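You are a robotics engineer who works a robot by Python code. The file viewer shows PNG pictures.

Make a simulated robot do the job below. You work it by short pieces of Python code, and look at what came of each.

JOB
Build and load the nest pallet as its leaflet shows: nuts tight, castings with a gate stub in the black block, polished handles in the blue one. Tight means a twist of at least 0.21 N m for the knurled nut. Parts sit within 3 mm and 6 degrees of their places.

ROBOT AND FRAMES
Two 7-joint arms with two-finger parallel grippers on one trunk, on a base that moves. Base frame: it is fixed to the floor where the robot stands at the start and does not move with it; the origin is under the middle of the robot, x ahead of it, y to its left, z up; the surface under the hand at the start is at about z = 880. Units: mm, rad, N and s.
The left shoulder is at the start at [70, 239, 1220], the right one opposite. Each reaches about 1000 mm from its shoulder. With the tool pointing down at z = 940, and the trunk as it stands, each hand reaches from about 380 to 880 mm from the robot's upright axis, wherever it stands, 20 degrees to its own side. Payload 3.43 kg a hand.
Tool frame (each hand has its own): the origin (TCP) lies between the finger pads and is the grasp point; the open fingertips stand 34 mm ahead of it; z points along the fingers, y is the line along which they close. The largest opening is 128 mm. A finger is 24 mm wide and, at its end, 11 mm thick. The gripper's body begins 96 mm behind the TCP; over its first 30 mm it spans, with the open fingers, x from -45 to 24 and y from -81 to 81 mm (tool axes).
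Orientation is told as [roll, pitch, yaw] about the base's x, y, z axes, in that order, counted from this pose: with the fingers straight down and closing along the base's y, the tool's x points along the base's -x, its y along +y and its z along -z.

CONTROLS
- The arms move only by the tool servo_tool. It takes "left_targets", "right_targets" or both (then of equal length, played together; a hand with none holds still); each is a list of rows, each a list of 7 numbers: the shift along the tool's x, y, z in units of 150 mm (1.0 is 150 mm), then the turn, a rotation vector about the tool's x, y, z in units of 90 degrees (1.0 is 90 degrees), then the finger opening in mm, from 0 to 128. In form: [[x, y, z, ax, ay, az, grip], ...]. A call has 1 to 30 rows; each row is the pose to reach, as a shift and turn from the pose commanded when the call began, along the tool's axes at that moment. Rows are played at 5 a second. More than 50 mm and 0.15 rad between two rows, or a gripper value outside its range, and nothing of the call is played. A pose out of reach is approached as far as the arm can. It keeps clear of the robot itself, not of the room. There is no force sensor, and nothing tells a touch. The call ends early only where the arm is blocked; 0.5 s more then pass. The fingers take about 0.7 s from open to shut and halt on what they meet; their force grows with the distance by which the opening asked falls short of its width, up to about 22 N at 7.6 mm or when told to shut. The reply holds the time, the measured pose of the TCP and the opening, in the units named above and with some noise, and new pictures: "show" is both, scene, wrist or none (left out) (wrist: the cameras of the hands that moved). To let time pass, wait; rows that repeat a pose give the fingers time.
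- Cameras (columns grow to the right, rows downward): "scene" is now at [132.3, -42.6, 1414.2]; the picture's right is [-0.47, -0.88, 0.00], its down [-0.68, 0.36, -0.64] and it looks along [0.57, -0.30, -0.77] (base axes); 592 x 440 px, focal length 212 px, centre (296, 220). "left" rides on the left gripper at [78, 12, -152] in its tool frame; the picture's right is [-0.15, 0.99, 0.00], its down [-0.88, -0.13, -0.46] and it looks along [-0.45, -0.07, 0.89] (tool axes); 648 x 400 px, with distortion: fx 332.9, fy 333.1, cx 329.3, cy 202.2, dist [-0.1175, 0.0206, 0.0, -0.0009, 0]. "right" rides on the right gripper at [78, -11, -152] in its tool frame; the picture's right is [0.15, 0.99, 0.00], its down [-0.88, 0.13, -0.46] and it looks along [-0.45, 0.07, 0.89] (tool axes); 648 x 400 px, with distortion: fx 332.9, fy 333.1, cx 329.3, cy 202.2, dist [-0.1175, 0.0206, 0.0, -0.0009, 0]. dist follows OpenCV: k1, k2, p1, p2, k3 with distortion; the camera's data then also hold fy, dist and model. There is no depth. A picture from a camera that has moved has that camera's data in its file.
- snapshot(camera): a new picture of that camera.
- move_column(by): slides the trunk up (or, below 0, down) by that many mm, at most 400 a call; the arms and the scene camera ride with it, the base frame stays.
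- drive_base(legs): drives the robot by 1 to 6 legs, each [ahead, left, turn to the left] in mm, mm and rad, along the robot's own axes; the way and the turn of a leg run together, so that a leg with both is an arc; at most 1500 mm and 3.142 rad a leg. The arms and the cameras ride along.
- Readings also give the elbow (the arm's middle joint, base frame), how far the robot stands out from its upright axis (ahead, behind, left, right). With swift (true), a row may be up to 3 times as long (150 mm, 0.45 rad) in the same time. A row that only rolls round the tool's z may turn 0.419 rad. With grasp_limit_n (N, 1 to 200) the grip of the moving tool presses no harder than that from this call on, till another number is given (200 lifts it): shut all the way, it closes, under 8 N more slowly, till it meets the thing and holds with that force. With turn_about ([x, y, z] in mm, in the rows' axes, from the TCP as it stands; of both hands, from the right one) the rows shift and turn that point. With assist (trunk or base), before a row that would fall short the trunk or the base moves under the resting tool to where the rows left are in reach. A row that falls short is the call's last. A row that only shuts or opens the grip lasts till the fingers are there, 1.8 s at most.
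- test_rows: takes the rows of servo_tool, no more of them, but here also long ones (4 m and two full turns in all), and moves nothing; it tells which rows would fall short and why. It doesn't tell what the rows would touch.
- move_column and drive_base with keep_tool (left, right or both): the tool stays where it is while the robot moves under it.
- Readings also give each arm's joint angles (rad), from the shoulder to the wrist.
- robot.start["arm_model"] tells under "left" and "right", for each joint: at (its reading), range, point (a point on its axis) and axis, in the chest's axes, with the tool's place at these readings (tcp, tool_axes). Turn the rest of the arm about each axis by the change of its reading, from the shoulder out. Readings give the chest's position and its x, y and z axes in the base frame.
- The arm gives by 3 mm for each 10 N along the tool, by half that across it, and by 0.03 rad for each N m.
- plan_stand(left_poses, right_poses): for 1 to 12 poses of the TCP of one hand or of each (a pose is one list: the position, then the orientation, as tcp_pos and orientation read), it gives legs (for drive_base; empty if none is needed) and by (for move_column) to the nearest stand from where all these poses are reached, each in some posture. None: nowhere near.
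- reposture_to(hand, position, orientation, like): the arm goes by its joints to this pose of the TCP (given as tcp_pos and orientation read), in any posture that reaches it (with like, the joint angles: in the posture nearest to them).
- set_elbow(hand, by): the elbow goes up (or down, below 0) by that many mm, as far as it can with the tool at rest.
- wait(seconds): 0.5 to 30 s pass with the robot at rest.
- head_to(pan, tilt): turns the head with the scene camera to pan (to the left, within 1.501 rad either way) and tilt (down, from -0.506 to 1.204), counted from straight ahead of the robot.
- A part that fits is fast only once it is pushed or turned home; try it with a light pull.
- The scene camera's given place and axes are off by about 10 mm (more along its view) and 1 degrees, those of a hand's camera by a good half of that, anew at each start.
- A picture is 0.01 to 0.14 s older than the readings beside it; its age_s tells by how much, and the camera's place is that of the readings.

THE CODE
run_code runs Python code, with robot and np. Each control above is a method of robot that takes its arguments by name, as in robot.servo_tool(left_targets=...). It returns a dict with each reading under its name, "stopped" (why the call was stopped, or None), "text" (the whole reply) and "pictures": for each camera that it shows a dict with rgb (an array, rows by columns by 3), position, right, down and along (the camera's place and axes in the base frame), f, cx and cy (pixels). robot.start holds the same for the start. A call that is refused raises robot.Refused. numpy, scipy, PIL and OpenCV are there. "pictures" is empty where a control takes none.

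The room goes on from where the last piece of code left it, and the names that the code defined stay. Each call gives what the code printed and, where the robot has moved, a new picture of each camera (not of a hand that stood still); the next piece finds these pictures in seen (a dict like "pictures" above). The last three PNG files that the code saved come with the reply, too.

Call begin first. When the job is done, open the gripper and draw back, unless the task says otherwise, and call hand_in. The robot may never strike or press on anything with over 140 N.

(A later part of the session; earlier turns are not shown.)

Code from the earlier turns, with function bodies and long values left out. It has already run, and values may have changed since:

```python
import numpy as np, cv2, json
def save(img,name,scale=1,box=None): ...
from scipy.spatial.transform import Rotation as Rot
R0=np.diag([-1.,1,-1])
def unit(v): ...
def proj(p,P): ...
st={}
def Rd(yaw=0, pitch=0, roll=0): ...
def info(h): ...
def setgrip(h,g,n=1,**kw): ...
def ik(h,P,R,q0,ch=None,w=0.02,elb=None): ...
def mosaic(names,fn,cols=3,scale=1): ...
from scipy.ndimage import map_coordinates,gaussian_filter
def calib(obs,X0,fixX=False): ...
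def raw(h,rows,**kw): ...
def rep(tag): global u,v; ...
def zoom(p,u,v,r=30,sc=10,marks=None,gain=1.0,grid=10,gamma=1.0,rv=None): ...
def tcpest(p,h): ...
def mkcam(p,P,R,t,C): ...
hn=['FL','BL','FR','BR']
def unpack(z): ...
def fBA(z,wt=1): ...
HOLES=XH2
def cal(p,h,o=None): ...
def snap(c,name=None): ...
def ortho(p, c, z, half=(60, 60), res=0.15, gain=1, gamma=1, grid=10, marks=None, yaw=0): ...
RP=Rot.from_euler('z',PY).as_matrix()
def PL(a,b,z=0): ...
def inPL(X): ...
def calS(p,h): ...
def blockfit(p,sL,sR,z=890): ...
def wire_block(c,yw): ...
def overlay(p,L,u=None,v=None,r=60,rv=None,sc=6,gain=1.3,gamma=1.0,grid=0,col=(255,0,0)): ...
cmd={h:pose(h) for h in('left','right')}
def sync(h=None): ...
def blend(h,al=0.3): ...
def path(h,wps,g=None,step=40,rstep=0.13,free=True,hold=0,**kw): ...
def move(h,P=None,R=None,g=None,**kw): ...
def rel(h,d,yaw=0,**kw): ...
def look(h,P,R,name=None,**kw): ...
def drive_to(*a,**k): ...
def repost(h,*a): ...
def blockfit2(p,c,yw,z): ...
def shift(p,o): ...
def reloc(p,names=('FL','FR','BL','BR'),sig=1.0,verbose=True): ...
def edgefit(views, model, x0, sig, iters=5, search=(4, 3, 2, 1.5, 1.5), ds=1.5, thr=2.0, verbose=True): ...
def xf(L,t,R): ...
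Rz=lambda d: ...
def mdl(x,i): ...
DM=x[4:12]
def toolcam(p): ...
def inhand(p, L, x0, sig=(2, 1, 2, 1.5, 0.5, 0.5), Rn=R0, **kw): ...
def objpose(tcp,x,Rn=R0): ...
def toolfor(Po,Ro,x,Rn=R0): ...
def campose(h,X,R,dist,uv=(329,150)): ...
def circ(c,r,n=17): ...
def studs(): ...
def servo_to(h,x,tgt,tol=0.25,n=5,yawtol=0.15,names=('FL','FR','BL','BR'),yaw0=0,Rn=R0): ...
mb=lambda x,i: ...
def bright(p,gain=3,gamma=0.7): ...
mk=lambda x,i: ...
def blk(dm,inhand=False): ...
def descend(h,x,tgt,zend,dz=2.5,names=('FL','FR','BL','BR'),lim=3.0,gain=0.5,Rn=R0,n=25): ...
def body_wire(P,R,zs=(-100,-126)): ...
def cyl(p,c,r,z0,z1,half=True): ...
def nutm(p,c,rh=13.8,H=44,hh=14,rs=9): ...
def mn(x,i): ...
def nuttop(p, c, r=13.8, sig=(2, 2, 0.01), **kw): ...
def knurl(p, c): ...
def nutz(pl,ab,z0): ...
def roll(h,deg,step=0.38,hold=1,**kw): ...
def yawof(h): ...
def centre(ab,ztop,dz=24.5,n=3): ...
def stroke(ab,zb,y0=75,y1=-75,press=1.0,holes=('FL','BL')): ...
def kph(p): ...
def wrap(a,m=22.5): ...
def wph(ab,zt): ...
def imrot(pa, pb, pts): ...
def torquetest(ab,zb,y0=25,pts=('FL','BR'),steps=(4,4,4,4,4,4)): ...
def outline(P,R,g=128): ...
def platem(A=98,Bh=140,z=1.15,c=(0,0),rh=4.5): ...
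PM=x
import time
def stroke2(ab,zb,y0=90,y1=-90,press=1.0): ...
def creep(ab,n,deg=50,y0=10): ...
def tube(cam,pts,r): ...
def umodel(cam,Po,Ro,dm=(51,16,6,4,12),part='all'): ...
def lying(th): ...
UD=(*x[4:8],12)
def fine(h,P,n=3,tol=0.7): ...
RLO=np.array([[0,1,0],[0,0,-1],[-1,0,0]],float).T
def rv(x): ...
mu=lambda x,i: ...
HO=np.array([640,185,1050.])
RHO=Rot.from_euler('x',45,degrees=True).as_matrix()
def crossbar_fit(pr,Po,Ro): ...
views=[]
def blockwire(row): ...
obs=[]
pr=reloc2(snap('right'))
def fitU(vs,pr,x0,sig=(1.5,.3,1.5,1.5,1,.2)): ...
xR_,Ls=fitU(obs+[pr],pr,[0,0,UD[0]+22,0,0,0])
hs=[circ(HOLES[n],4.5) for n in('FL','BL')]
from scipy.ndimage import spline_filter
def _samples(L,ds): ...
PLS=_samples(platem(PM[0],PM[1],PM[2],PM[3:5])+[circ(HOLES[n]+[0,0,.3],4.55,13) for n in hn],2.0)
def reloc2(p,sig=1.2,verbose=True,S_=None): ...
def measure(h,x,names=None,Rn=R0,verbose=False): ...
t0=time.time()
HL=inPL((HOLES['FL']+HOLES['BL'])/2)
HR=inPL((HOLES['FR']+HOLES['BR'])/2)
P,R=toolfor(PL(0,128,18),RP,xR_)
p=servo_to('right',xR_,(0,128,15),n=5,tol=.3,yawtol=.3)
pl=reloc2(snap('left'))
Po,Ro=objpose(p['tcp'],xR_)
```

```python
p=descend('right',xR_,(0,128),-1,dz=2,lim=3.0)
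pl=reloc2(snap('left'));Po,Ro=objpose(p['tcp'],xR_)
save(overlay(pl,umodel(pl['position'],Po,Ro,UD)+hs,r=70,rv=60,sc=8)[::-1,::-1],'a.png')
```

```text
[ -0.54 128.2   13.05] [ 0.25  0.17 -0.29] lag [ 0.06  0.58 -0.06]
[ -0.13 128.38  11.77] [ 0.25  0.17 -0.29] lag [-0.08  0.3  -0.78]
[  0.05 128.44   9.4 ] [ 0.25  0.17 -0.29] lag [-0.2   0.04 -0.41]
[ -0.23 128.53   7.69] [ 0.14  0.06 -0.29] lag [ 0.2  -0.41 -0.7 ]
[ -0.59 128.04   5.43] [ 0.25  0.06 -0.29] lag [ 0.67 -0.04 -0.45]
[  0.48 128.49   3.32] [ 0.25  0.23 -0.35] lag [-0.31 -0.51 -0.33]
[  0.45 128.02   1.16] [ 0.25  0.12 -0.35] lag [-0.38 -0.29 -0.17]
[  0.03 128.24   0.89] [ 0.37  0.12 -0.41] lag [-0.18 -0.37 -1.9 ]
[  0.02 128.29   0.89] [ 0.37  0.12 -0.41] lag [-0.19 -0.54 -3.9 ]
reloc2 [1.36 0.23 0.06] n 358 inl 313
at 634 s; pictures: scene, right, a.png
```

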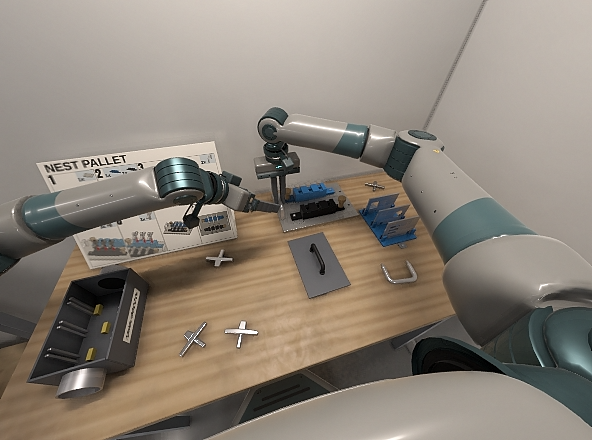

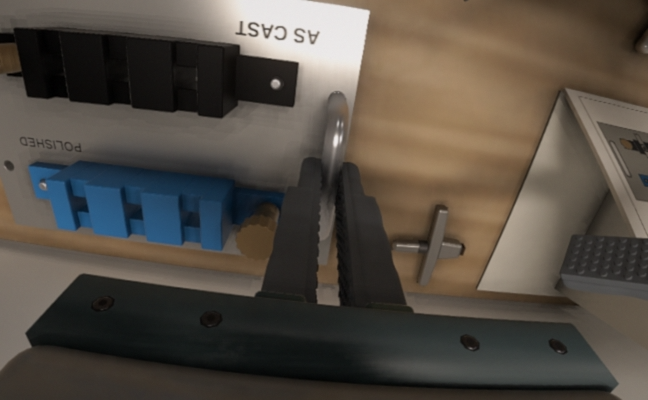

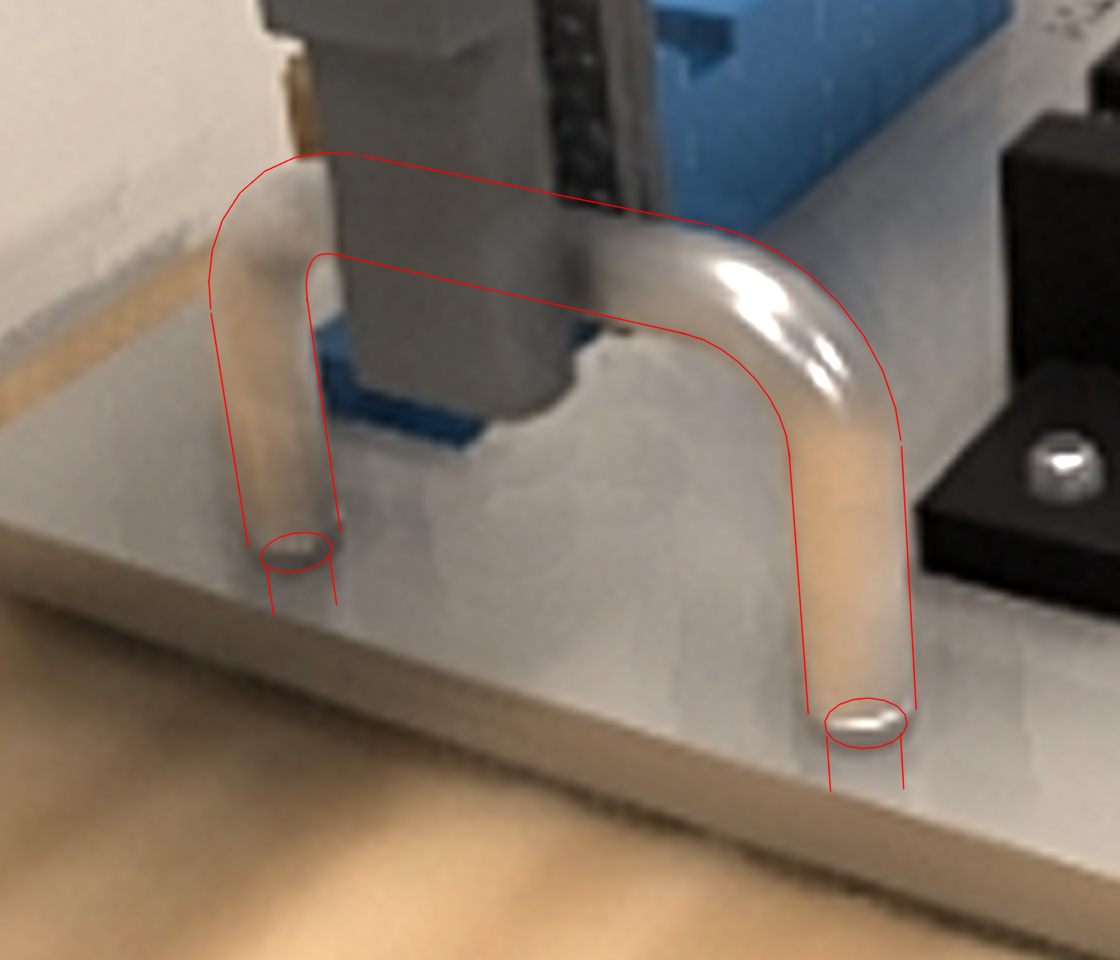

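```python
def ufit(pl,ab,z0=0.5):
    m=lambda x,i:umodel(pl['position'],PL(ab[0]+x[0],ab[1]+x[1],x[2]),RP@rv([x[3],x[4],0]),UD)
    m2=lambda x,i:[l for j,l in enumerate(m(x,i)) if j not in(4,5,10,11)]
    return edgefit([pl],m2,[0,0,z0,0,0],[.3,.3,1.5,1,.5],search=(2,1.5,1.5),iters=3,verbose=False)
print('U',ufit(pl,(0,128)))
for i in range(3):
    rel('right',(0,0,-2),hold=1,free=False);o,rv_,p=measure('right',xR_);print(o,rv_,cmd['right'][0]-p['tcp'][0])
pl=reloc2(snap('left'));print('U',ufit(pl,(0,128)))
lag=(cmd['right'][0]-p['tcp'][0])[2]
rel('right',(0,0,-lag-0.5),hold=1,free=False,step=3);o,rv_,p=measure('right',xR_);print(o,rv_,cmd['right'][0]-p['tcp'][0])
for i in range(2):
    rel('right',(0,0,1.5),hold=1,free=False);o,rv_,p=measure('right',xR_);print(o,rv_,cmd['right'][0]-p['tcp'][0])
pl=reloc2(snap('left'));print('U',ufit(pl,(0,128)))
```

```text
U [ 0.12 -0.02 -0.04 -0.37 -0.25]
[  0.05 128.3    0.86] [ 0.37  0.12 -0.41] [-0.21 -0.55 -5.87]
[  0.13 128.33   0.74] [ 0.37  0.06 -0.41] [-0.23 -0.58 -7.75]
[  0.32 128.27   1.8 ] [ 0.48  0.   -0.23] [ -0.34  -0.38 -10.81]
reloc2 [0.87 0.32 0.02] n 360 inl 293
U [ 0.14  0.03 -0.   -0.42 -0.31]
[  0.2  128.37   0.58] [ 0.37 -0.11 -0.23] [-0.08 -0.62  0.72]
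[  0.24 128.35   0.77] [ 0.37 -0.11 -0.23] [-0.12 -0.61  2.03]
[  0.22 128.34   0.68] [ 0.37 -0.11 -0.23] [-0.1  -0.6   3.62]
reloc2 [ 0.42 -0.38 -0.58] n 359 inl 318
U [ 0.14 -0.04 -0.19 -0.25 -0.29]
at 637 s; pictures: scene
```

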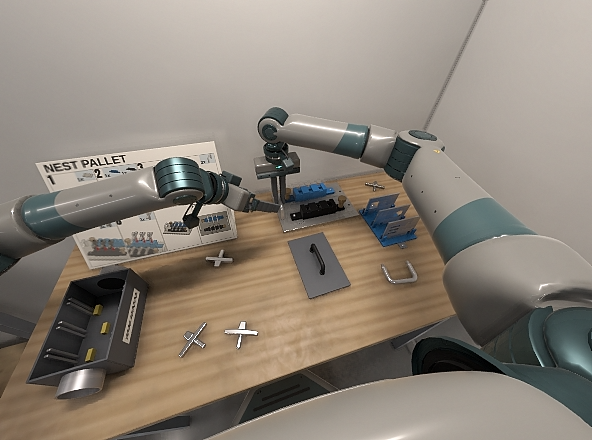

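```python
rel('right',(0,0,-3.3),hold=1,free=False);setgrip('right',30,3);rel('right',(0,0,50),step=12,free=False);sync('right')
pl=reloc2(snap('left'));print('U',ufit(pl,(0,128)))
path('left',[((640,260,1120),Rd(-50,-30)),((590,420,1150),Rd(-45))]);info('left')
move('right',(660,-120,1080),Rd(0),g=110);info('right')
drive_to(-20,260);info('right')
p=look('right',(480,-215,990),Rd(-8),'u7');info('right')
save(ortho(p,(475,-215),885.5,(55,65),0.15),'a.png')
```

```text
reloc2 [-0.28 -0.87 -0.76] n 359 inl 315
U [ 0.09 -0.16 -0.17 -0.19 -0.27]
left P [ 589.06  420.36 1150.3 ] rpy [  0.06  -0.29 -44.86] gap 112.2 q [ 1.79  0.86 -1.38  2.21  1.9  -1.76  0.61] elb [ 493.  737. 1315.] t 643.3 
right P [ 658.54 -123.2  1078.  ] rpy [ 0.17 -0.46 -0.06] gap 110.5 q [ 1.54  1.02 -1.3   2.05  1.66 -1.79  1.06] elb [ 465. -389. 1239.] t 645.1 
base (array([-20.08, 260.45]), 0.01899999999999996) None
right P [ 507.05  -52.01 1079.4 ] rpy [ 0.11 -0.29 -0.11] gap 110.5 q [ 1.54  1.02 -1.3   2.05  1.66 -1.79  1.06] elb [ 309. -322. 1237.] t 647.3 
right P [ 480.03 -214.42  988.9 ] rpy [ 0.    0.06 -8.02] gap 110.5 q [ 1.33  1.34 -1.32  1.97  1.52 -1.6   0.77] elb [ 186. -384. 1218.] t 650.0
at 650 s; pictures: scene, right, left, a.png
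```

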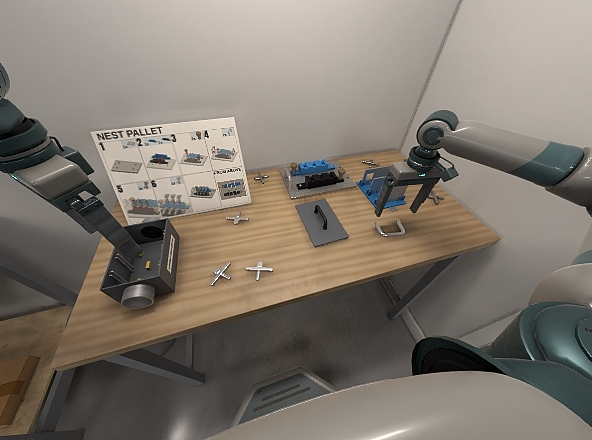

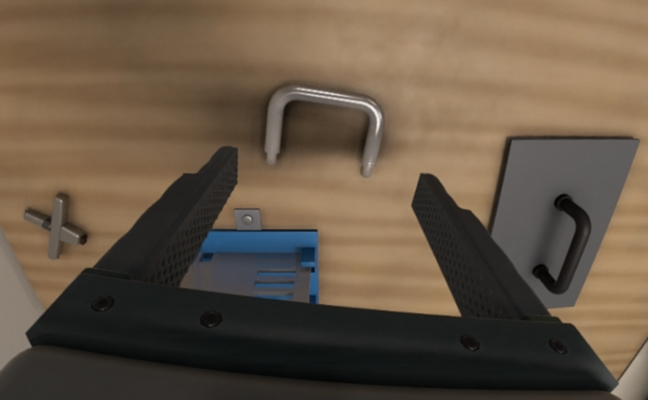

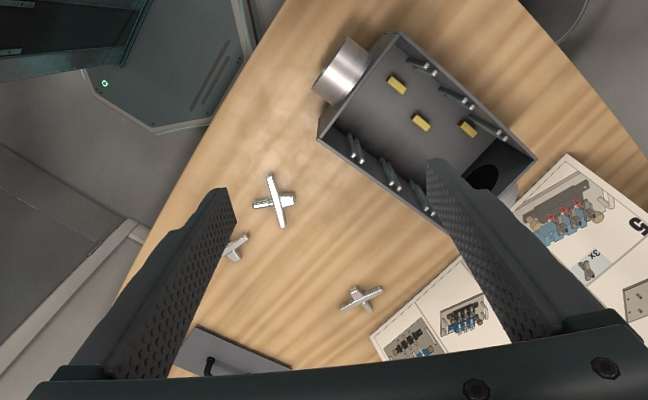

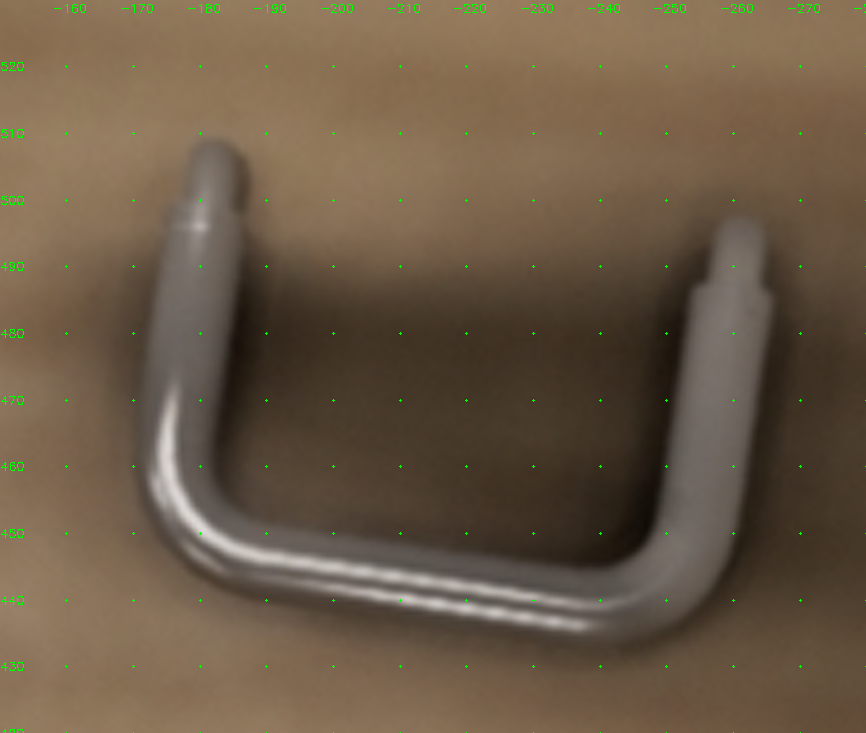

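```python
def fitUtable(p,x0):
    m=lambda x,i:umodel(p['position'],np.array([x[0],x[1],885.3]),lying(x[2]),UD)
    x=edgefit([p],m,x0,[3,3,3],search=(3,2,1.5),iters=4);return x,m(x,0)
def pick_flat(h,G,yaw,gopen,gnear,gshut,zg=915.0):
    move(h,(G[0],G[1],935),Rd(yaw),g=gopen,step=20,hold=1)
    print('hover',fine(h,(G[0],G[1],935),n=2));rel(h,(0,0,zg+0.5-935),step=7,hold=1,free=False);print('down',fine(h,(G[0],G[1],zg),n=3,tol=0.9))
    g1=setgrip(h,gnear,2);g2=setgrip(h,gshut,3)
    rel(h,(0,0,15),step=8,free=False,hold=1);sync(h);rel(h,(0,0,50));print('gap',g1,g2,st[h+'_finger_gap'])
x,Lw=fitUtable(p,[492.8,-220.5,-98.3]);print(x)
G=np.array([x[0],x[1],0])+lying(x[2])@[0,0,20]
pick_flat('right',G,x[2]+90,110,95,70,zg=914.6)
path('right',[((480,-100,1020),Rd(10)),((530,100,1010),Rd(70)),((545,165,960),Rd(90))],hold=1);info('right')
save(snap('right')['rgb'],'a.png',2)
```

```text
edgefit n 194 of 215 mad 0.19
[ 492.05 -220.31  -98.37]
hover [-0.16  0.21 -0.39]
down [ 0.21 -0.01  0.76]
gap 95.4 90.0 90.0
right P [542.   168.44 957.9 ] rpy [-0.06 -0.34 89.9 ] gap 90.0 q [ 1.4   0.52 -1.45  1.89  1.44 -1.64 -0.2 ] elb [ 438. -156. 1177.] t 661.7
at 662 s; pictures: scene, right, a.png
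```

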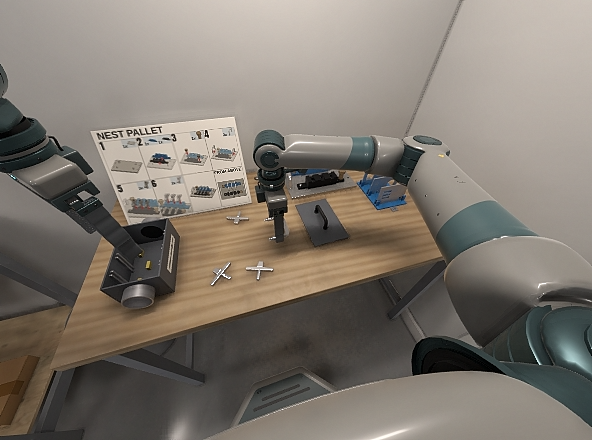

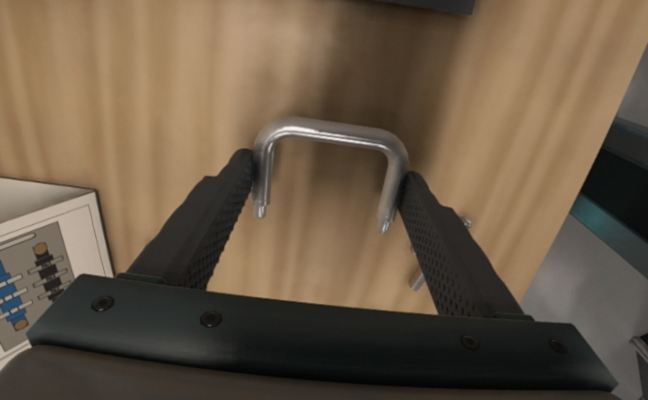

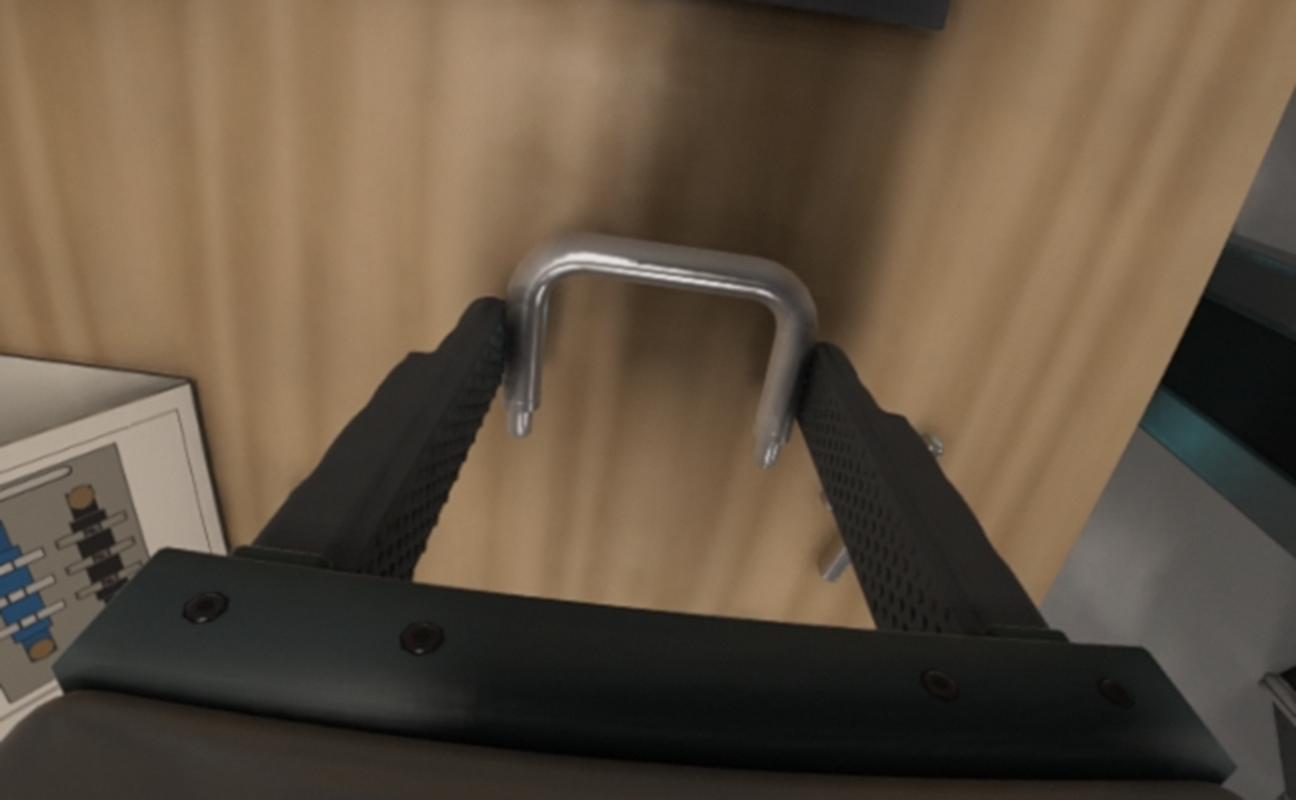

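```python
def lay(h,xy,gopen,zg=914.3):
    move(h,(xy[0],xy[1],925),None,step=12,hold=1);fine(h,(xy[0],xy[1],925),n=1)
    p=snap(h);rel(h,(0,0,zg-p['tcp'][0][2]),step=4,hold=2,free=False);print('lay',snap(h)['tcp'][0])
    setgrip(h,gopen,3);rel(h,(0,0,25),step=10,free=False);sync(h);rel(h,(0,0,60))
lay('right',(545,165),110)
move('right',(550,-50,1100),Rd(0),g=40);info('right')
drive_to(130,190);info('right');info('left')
p=look('left',(548,180,985),Rd(-90),'u8');info('left')
x,Lw=fitUtable(p,[545,185,0]);print(x)
save(overlay(p,Lw,r=90,rv=70,sc=5),'a.png')
```

```text
lay [545.29 165.17 914.92]
right P [ 549.34  -50.88 1099.5 ] rpy [ 0.11 -0.57  0.4 ] gap 39.7 q [ 1.59  0.94 -1.31  1.9   1.67 -1.82  0.97] elb [ 332. -303. 1248.] t 672.0 
base (array([129.78, 191.49]), 0.007999999999999952) None
right P [ 696.44 -121.26 1099.4 ] rpy [ 0.17 -0.52  0.34] gap 39.7 q [ 1.59  0.94 -1.31  1.89  1.67 -1.82  0.97] elb [ 482. -373. 1249.] t 674.4 
left P [ 584.06  418.83 1150.2 ] rpy [ -0.06   0.   -45.09] gap 112.2 q [ 1.8   0.85 -1.38  2.2   1.91 -1.77  0.6 ] elb [ 488.  736. 1311.] t 674.4 
left P [550.23 182.07 981.4 ] rpy [ -0.06   0.06 -90.07] gap 112.2 q [ 1.54  0.26 -1.56  2.15  1.55 -1.59  0.31] elb [ 617.  516. 1215.] t 677.4 
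edgefit n 205 of 218 mad 0.2
[545.3  185.5   -0.31]
at 677 s; pictures: scene, right, left, a.png
```

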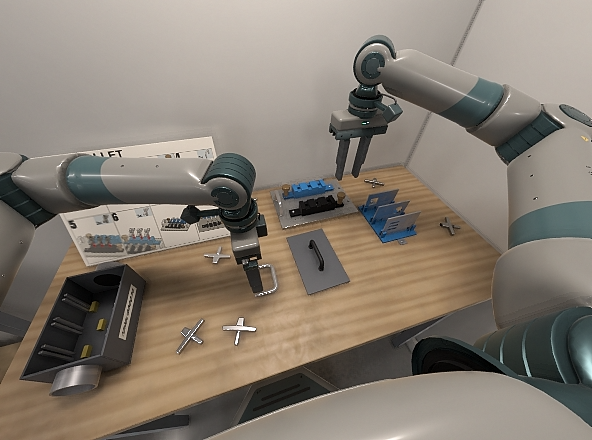

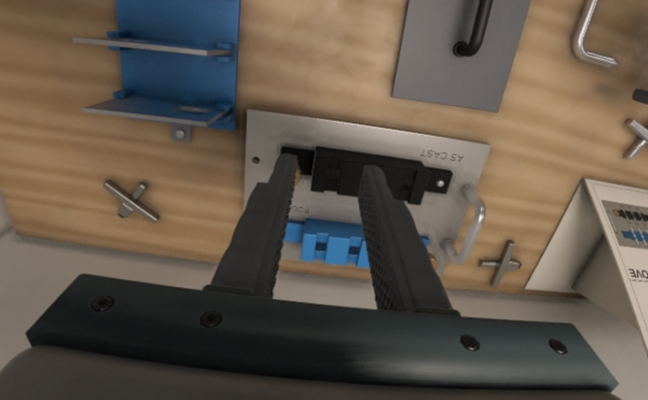

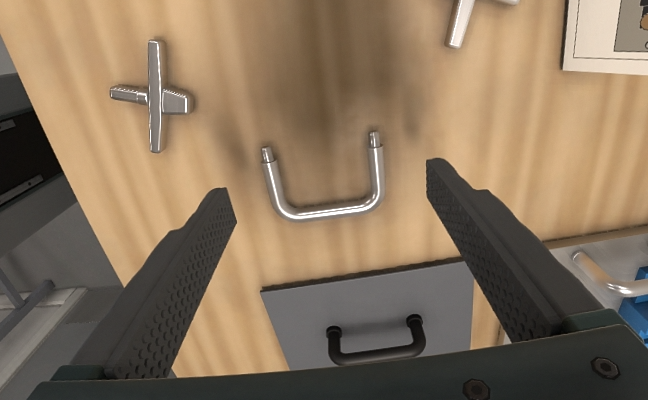

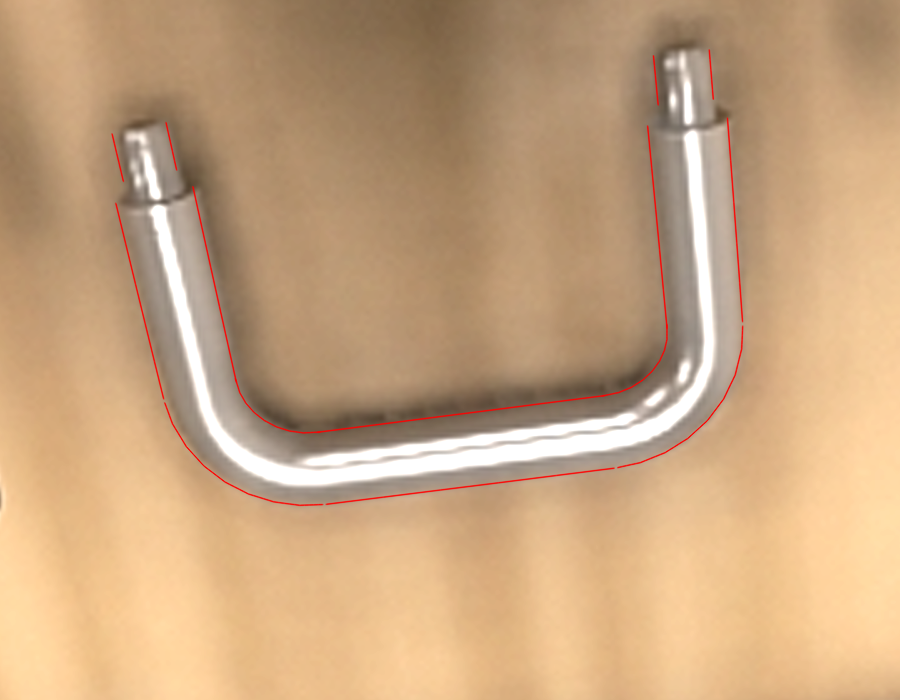

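```python
G=np.array([x[0],x[1],0])+lying(x[2])@[0,0,20]
pick_flat('left',G,x[2]-90,110,95,70,zg=914.6)
p=snap('left');c=toolcam(p)
mu=lambda x,i:umodel(c['position'],x[:3],RLO@rv(x[3:6]),UD)
xL=edgefit([c],mu,[20,0,30,0,0,0],[2,.5,1.5,1,.5,.5]);print(xL)
Pl,Rl=toolfor(HO,RHO,xL,RLO);move('left',Pl,Rl,hold=2);info('left')
move('right',HO+RHO@[0,0,130],RHO@R0,g=40,hold=2);info('right')
pl=snap('left');Po,Ro=objpose(pl['tcp'],xL,RLO)
move('right',Po+Ro@[0,0,UD[0]+22],Ro@R0,step=15,hold=2)
for i in range(3):
    pr=snap('right');pl=snap('left');Po,Ro=objpose(pl['tcp'],xL,RLO);dy=crossbar_fit(pr,Po,Ro)
    d=Ro.T@(Po+Ro@[0,dy,UD[0]+22]-pr['tcp'][0]);print(dy,d)
    if abs(d[1])<0.5 and abs(d[0])<1.5 and abs(d[2])<2: break
    if i<2: rel('right',Ro@d*0.85,hold=1)
print(setgrip('right',17,2),setgrip('right',0,3))
if 8<st['right_finger_gap']<13:
    print(setgrip('left',112,3))
    rel('left',-cmd['left'][1][:,2]*25,step=12,free=False,hold=1);sync('left');sync('right')
pl=snap('left');pr=snap('right')
mosaic([overlay(q,umodel(q['position'],*objpose(pr['tcp'],[0,0,UD[0]+22,0,0,0]),UD),r=100,rv=90,sc=4) for q in(pl,pr)],'a.png',2)
```

```text
hover [0.48 0.41 0.54]
down [ 0.42  0.78 -0.48]
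gap 95.2 90.5 90.5
edgefit n 194 of 218 mad 0.14
[20.33 -0.16 30.25 -0.4   0.53 -0.18]
left P [ 639.93  191.59 1085.  ] rpy [  0.86 -44.29 -90.53] gap 90.5 q [ 1.33  0.64 -1.18  2.1   1.65 -1.11 -0.19] elb [ 547.  668. 1157.] t 685.8 
right P [ 641.72   94.59 1141.2 ] rpy [45.21  0.17 -0.06] gap 39.7 q [ 1.42  0.88 -1.1   2.1   1.93 -1.18  1.22] elb [ 497. -354. 1193.] t 687.8 
0.1574835771444212 [-1.13  1.53 -0.34]
0.3982864276407818 [-0.78  0.72 -0.06]
0.36609807167188485 [ 1.33 -0.49 -0.37]
16.8 10.3
112.1
at 694 s; pictures: scene, right, left, a.png
```

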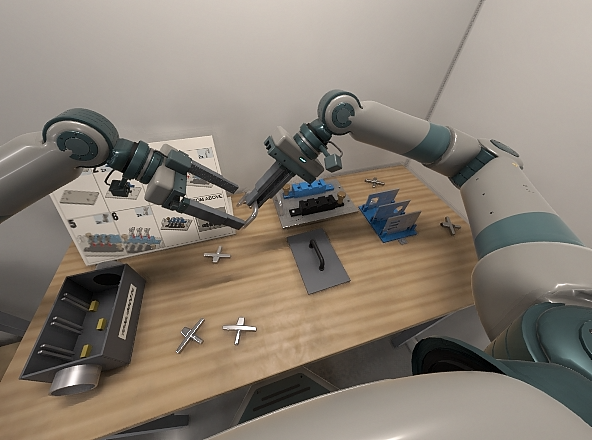

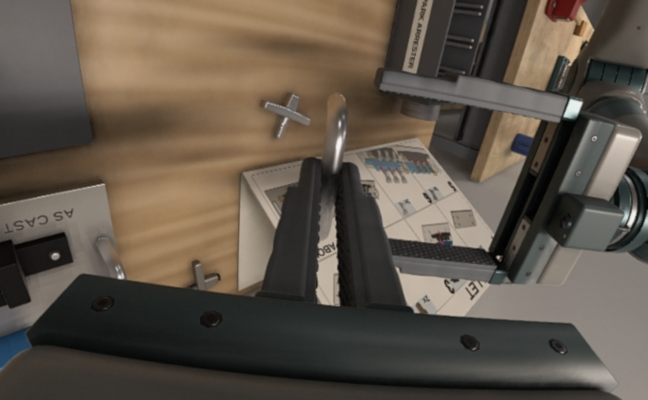

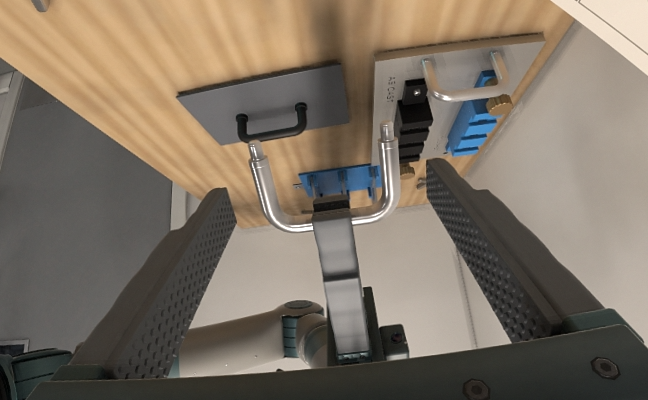

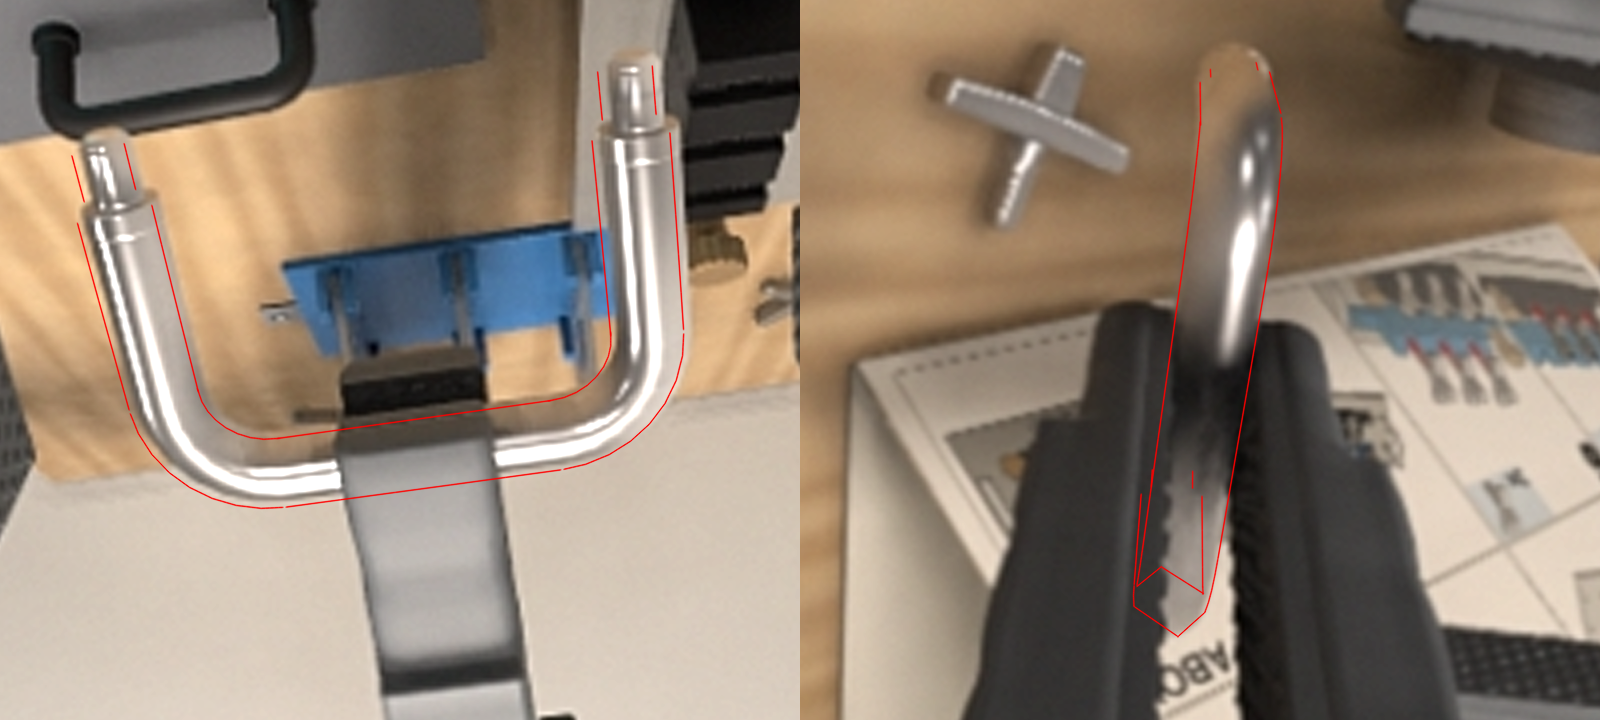

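```python
plH,prH=pl,pr
xR_=np.array([-0.8,0,UD[0]+23,0,0,0.])
move('left',(620,290,1130),Rd(-70,-40))
P,R=toolfor(PL(-20,70,85),RP,xR_);path('right',[((720,70,1110),Rd(0,0,20)),(P,R)],hold=2);info('right')
obs=[]
for Pl,Rl in (((715,130,1050),Rd(-55,-48)),((640,60,1060),Rd(-20,-48))):
    q=look('left',Pl,Rl,step=30);info('left');obs.append(reloc2(q))
pr=reloc2(snap('right'))
xR_,Ls=fitU(obs+[pr],pr,xR_);print(xR_)
mosaic([overlay(q,L,r=65,rv=65,sc=6)[::-1,::-1] for q,L in zip(obs,Ls)],'a.png',2)
```

```text
right P [ 779.36    1.63 1052.4 ] rpy [-0.06 -0.17  0.  ] gap 10.3 q [ 1.58  0.62 -1.44  1.63  1.58 -1.7   1.02] elb [ 571. -266. 1247.] t 698.4 
left P [ 717.16  126.24 1047.9 ] rpy [  0.17 -48.13 -55.  ] gap 112.1 q [ 1.25  0.45 -1.27  2.1   0.91 -1.15  0.64] elb [ 576.  596. 1120.] t 701.1 
reloc2 [ 0.1  -0.36 -0.58] n 392 inl 336
left P [ 639.03   59.04 1060.5 ] rpy [ -0.34 -48.13 -19.82] gap 112.1 q [ 1.27  0.02 -1.38  2.2   0.53 -1.93  1.45] elb [ 610.  409. 1115.] t 702.8 
reloc2 [ 0.97  0.5  -1.2 ] n 370 inl 317
reloc2 [ 1.39 -0.07  0.46] n 407 inl 366
edgefit n 502 of 685 mad 0.21
[-0.62  0.11 74.63  0.23 -0.45 -0.11]
at 703 s; pictures: scene, right, left, a.png
```

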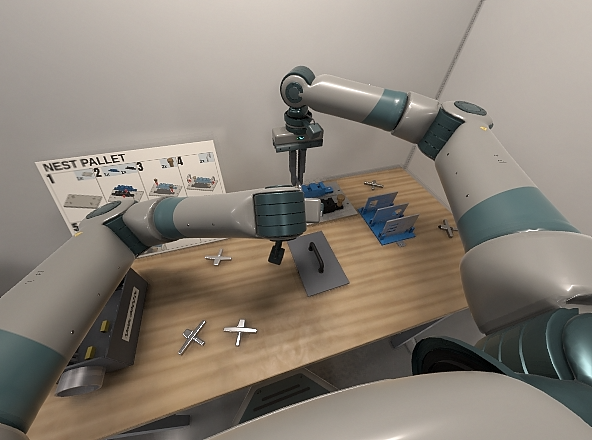

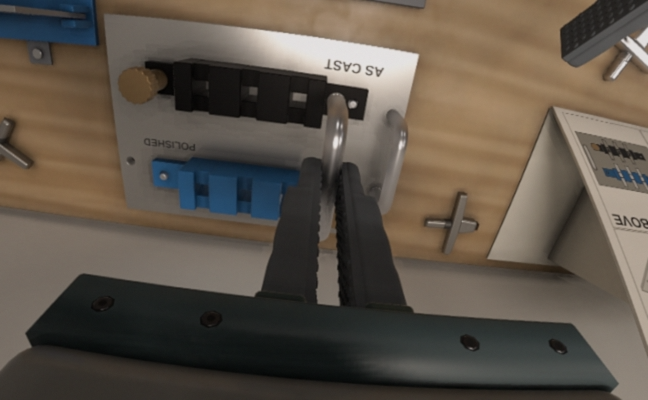

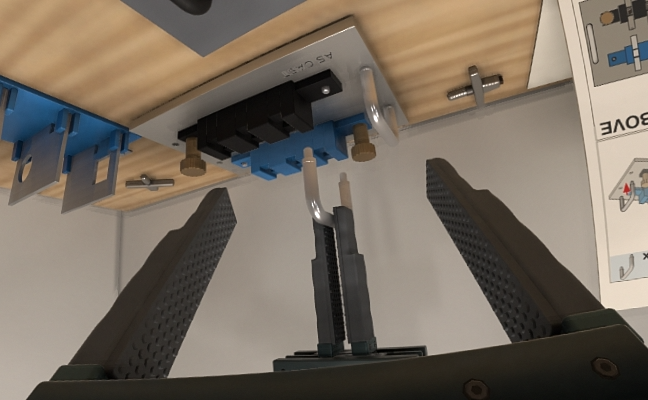

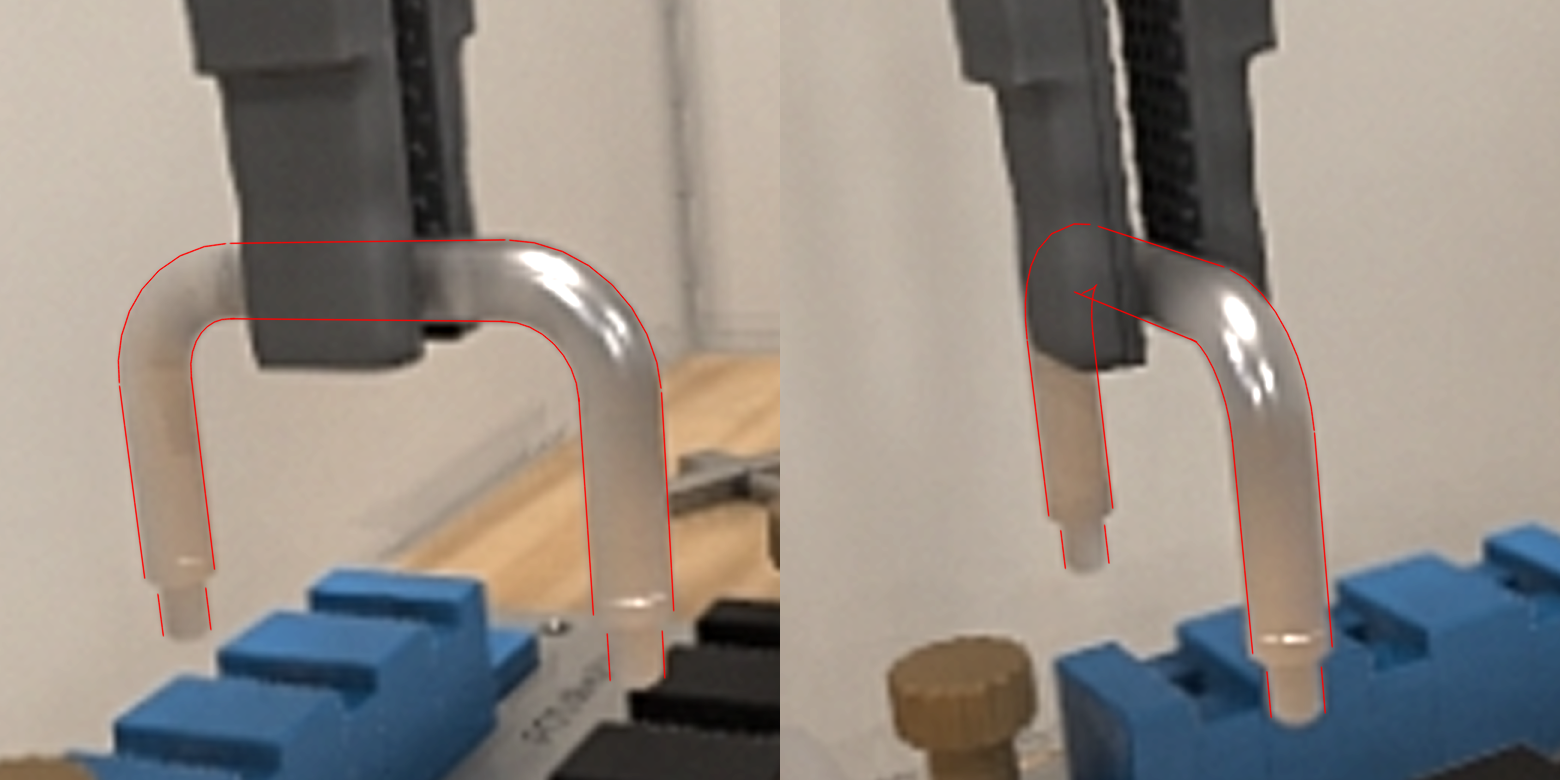

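```python
P,R=toolfor(PL(0,-128,85),RP,xR_);move('right',P,R,hold=1)
P,R=toolfor(PL(0,-128,19),RP,xR_);move('right',P,R,step=15,hold=2);info('right')
o,rv_,p=measure('right',xR_,verbose=True)
p=servo_to('right',xR_,(0,-128,15),n=5,tol=.3,yawtol=.3)
p=descend('right',xR_,(0,-128),-1,dz=2,lim=3.0)
pl=reloc2(snap('left'));Po,Ro=objpose(p['tcp'],xR_)
save(overlay(pl,umodel(pl['position'],Po,Ro,UD),r=50,rv=50,sc=8)[::-1,::-1],'a.png')
```

```text
right P [ 802.16 -194.89  985.9 ] rpy [-0.23  0.29  0.57] gap 10.3 q [ 1.45  0.88 -1.42  1.47  1.48 -1.63  0.58] elb [ 501. -352. 1211.] t 706.2 
reloc2 [ 0.51 -0.15  0.42] n 338 inl 318
 at [  -0.41 -127.69   18.69] [-0.   -0.17  0.1 ]
 at [  -0.   -127.59   14.71] [ 0.05 -0.11  0.04]
 at [   0.16 -127.54   15.7 ] [ 0.05 -0.11  0.04]
 at [  -0.25 -127.83   15.41] [ 0.05 -0.11  0.04]
 at [  -0.23 -128.53   14.63] [ 0.05 -0.11  0.04]
[   0.4  -128.57   12.79] [ 0.05 -0.11  0.04] lag [ 0.03 -0.08 -0.1 ]
[  -0.13 -128.01   11.14] [ 0.05 -0.11  0.04] lag [ 0.36 -0.35 -0.45]
[   0.36 -127.89    9.51] [ 0.05 -0.11  0.04] lag [-0.06 -0.48 -0.82]
[   0.37 -127.81    9.07] [ 0.05 -0.11  0.04] lag [-0.25 -0.61 -2.38]
[  -0.03 -128.12    4.89] [0.17 0.01 0.04] lag [-0.19 -0.24 -0.2 ]
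[  -0.05 -128.09    3.58] [0.05 0.01 0.04] lag [-0.15 -0.36 -0.89]
[  -0.24 -128.2     1.27] [ 0.05  0.12 -0.07] lag [-0.08 -0.21 -0.58]
[  -0.8  -128.     -0.61] [ 0.17 -0.05 -0.02] lag [ 0.81 -0.15 -0.7 ]
[  -0.77 -128.     -0.52] [ 0.17 -0.05 -0.02] lag [ 1.19 -0.15 -2.79]
[  -0.65 -128.      0.89] [ 0.17 -0.05 -0.02] lag [ 1.45 -0.15 -6.2 ]
reloc2 [ 0.73 -0.51 -1.01] n 361 inl 266
at 715 s; pictures: scene, right, a.png
```

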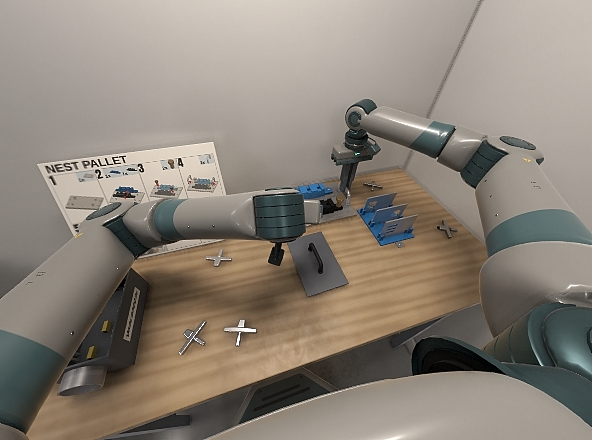

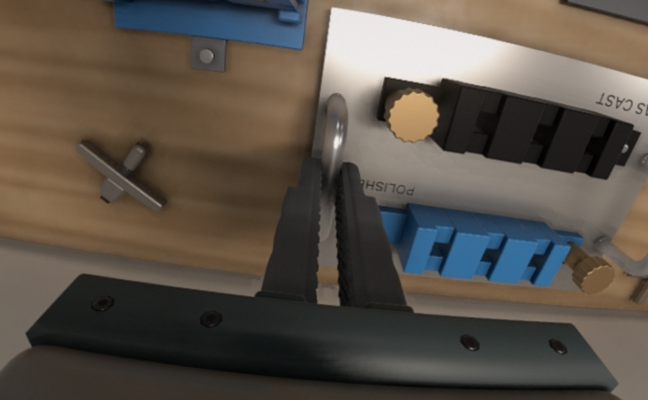

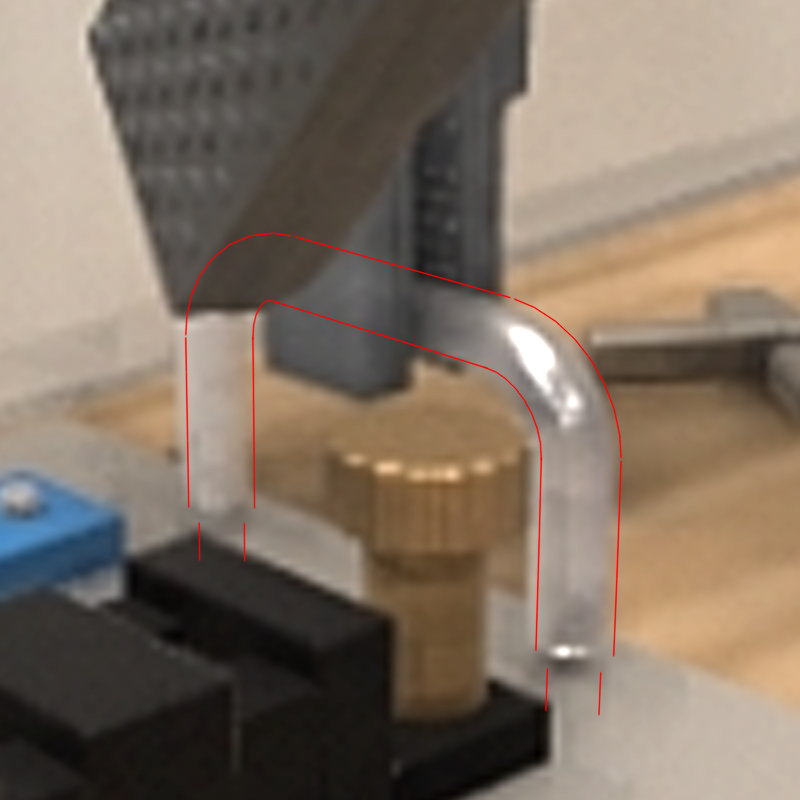

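```python
rel('right',(-0.8,0,-3.5),hold=2,free=False,step=2);o,rv_,p=measure('right',xR_);lag=cmd['right'][0]-p['tcp'][0];print(o,rv_,lag)
rel('right',(0,0,-lag[2]-0.8),hold=1,free=False,step=3);o,rv_,p=measure('right',xR_);print(o,rv_,cmd['right'][0]-p['tcp'][0])
for i in range(2):
    rel('right',(0,0,1.6),hold=1,free=False);o,rv_,p=measure('right',xR_);lag=cmd['right'][0]-p['tcp'][0];print(o,rv_,lag)
rel('right',(0,0,-lag[2]),hold=1,free=False);setgrip('right',30,3);rel('right',(0,0,50),step=12,free=False);sync('right')
pl=reloc2(snap('left'));print('U',ufit(pl,(0,-128)))
path('left',[((620,260,1120),Rd(-30,-30)),((590,420,1150),Rd(-45))]);info('left')
p=look('right',(800,-280,1030),Rd(0),'c5a',g=100);info('right')
save(ortho(reloc2(p),(840,-340),888,(55,55),0.12,gain=1.4),'a.png')
```

```text
[  -0.69 -128.01   -0.54] [ 0.05 -0.05 -0.02] [ 0.69 -0.28 -8.27]
[  -0.7  -128.03   -0.52] [ 0.05 -0.05 -0.02] [ 0.7  -0.27 -0.81]
[  -0.7  -128.04   -0.5 ] [ 0.05 -0.05 -0.02] [ 0.7  -0.25  0.76]
[  -0.71 -128.04   -0.49] [ 0.05 -0.05 -0.02] [ 0.71 -0.25  2.35]
reloc2 [ 1.24  0.19 -0.06] n 374 inl 276
U [ 0.34  0.33 -0.19  0.02  0.13]
left P [ 591.38  419.3  1149.8 ] rpy [ -0.06  -0.06 -44.98] gap 112.1 q [ 1.75  0.85 -1.33  2.19  1.88 -1.8   0.6 ] elb [ 493.  738. 1306.] t 723.9 
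right P [ 800.17 -281.21 1026.9 ] rpy [0.06 0.29 0.11] gap 99.7 q [ 1.5   0.96 -1.38  1.36  1.5  -1.69  0.39] elb [ 476. -375. 1228.] t 725.0 
reloc2 [ 0.18  1.02 -0.52] n 338 inl 297
at 725 s; pictures: scene, right, left, a.png
```

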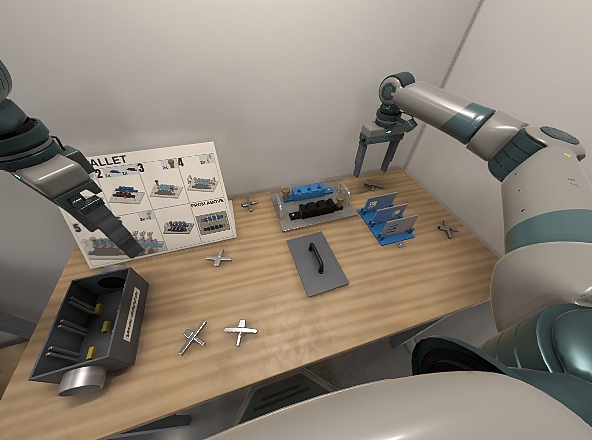

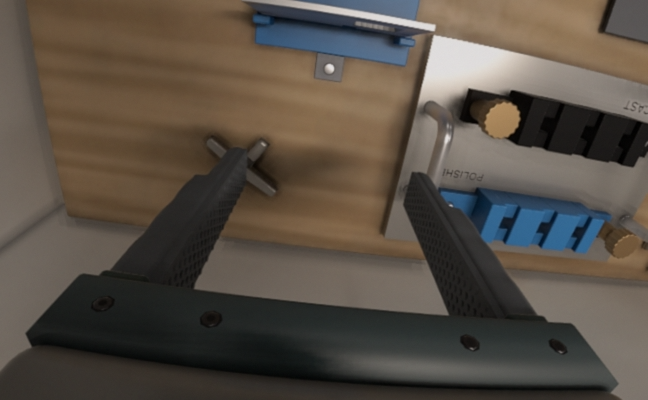

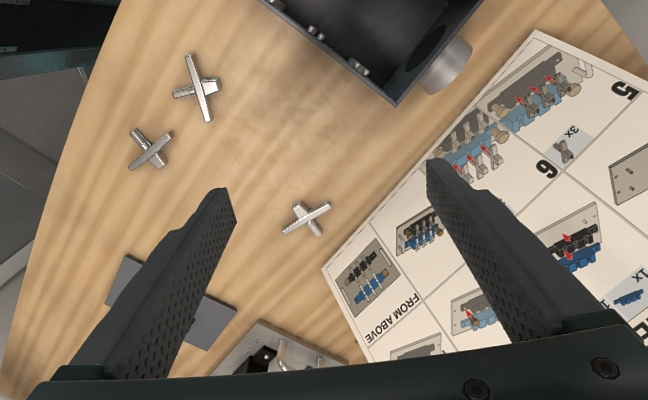

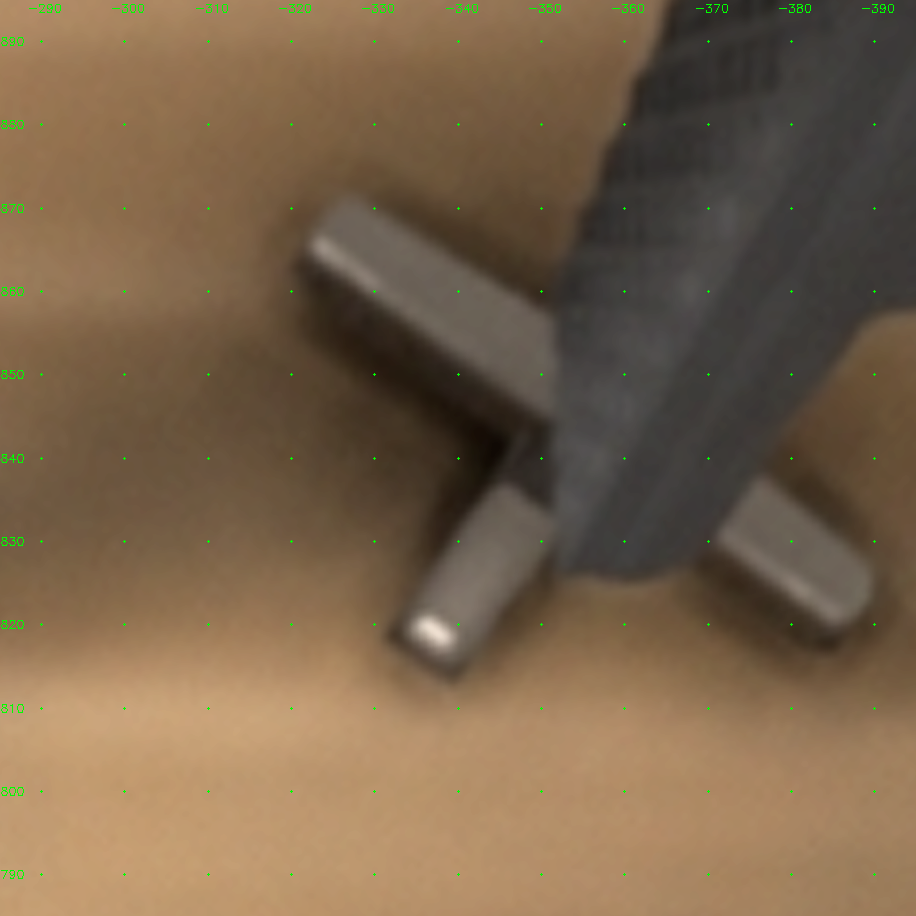

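```python
p=look('right',(843,-354,960),Rd(-35),'c5b');info('right')
save(ortho(p,(846,-355),890,(48,48),0.1,gain=1.4),'a.png')
move('left',(600,330,1080),Rd(-45))
q=look('left',(700,285,1000),Rd(-20),'c1b');info('left')
save(ortho(q,(650,285),890,(45,50),0.1,gain=1.1),'b.png')
```

```text
right P [ 841.62 -356.84  960.3 ] rpy [ -0.06   0.06 -35.12] gap 99.7 q [ 1.43  0.88 -1.42  0.97  1.47 -1.56  0.71] elb [ 499. -355. 1204.] t 726.7 
left P [699.11 287.4  998.5 ] rpy [  0.23   0.17 -20.28] gap 112.1 q [ 1.51  0.49 -1.51  1.85  1.52 -1.61  0.99] elb [ 586.  607. 1228.] t 729.4
at 729 s; pictures: scene, right, left, a.png, b.png
```

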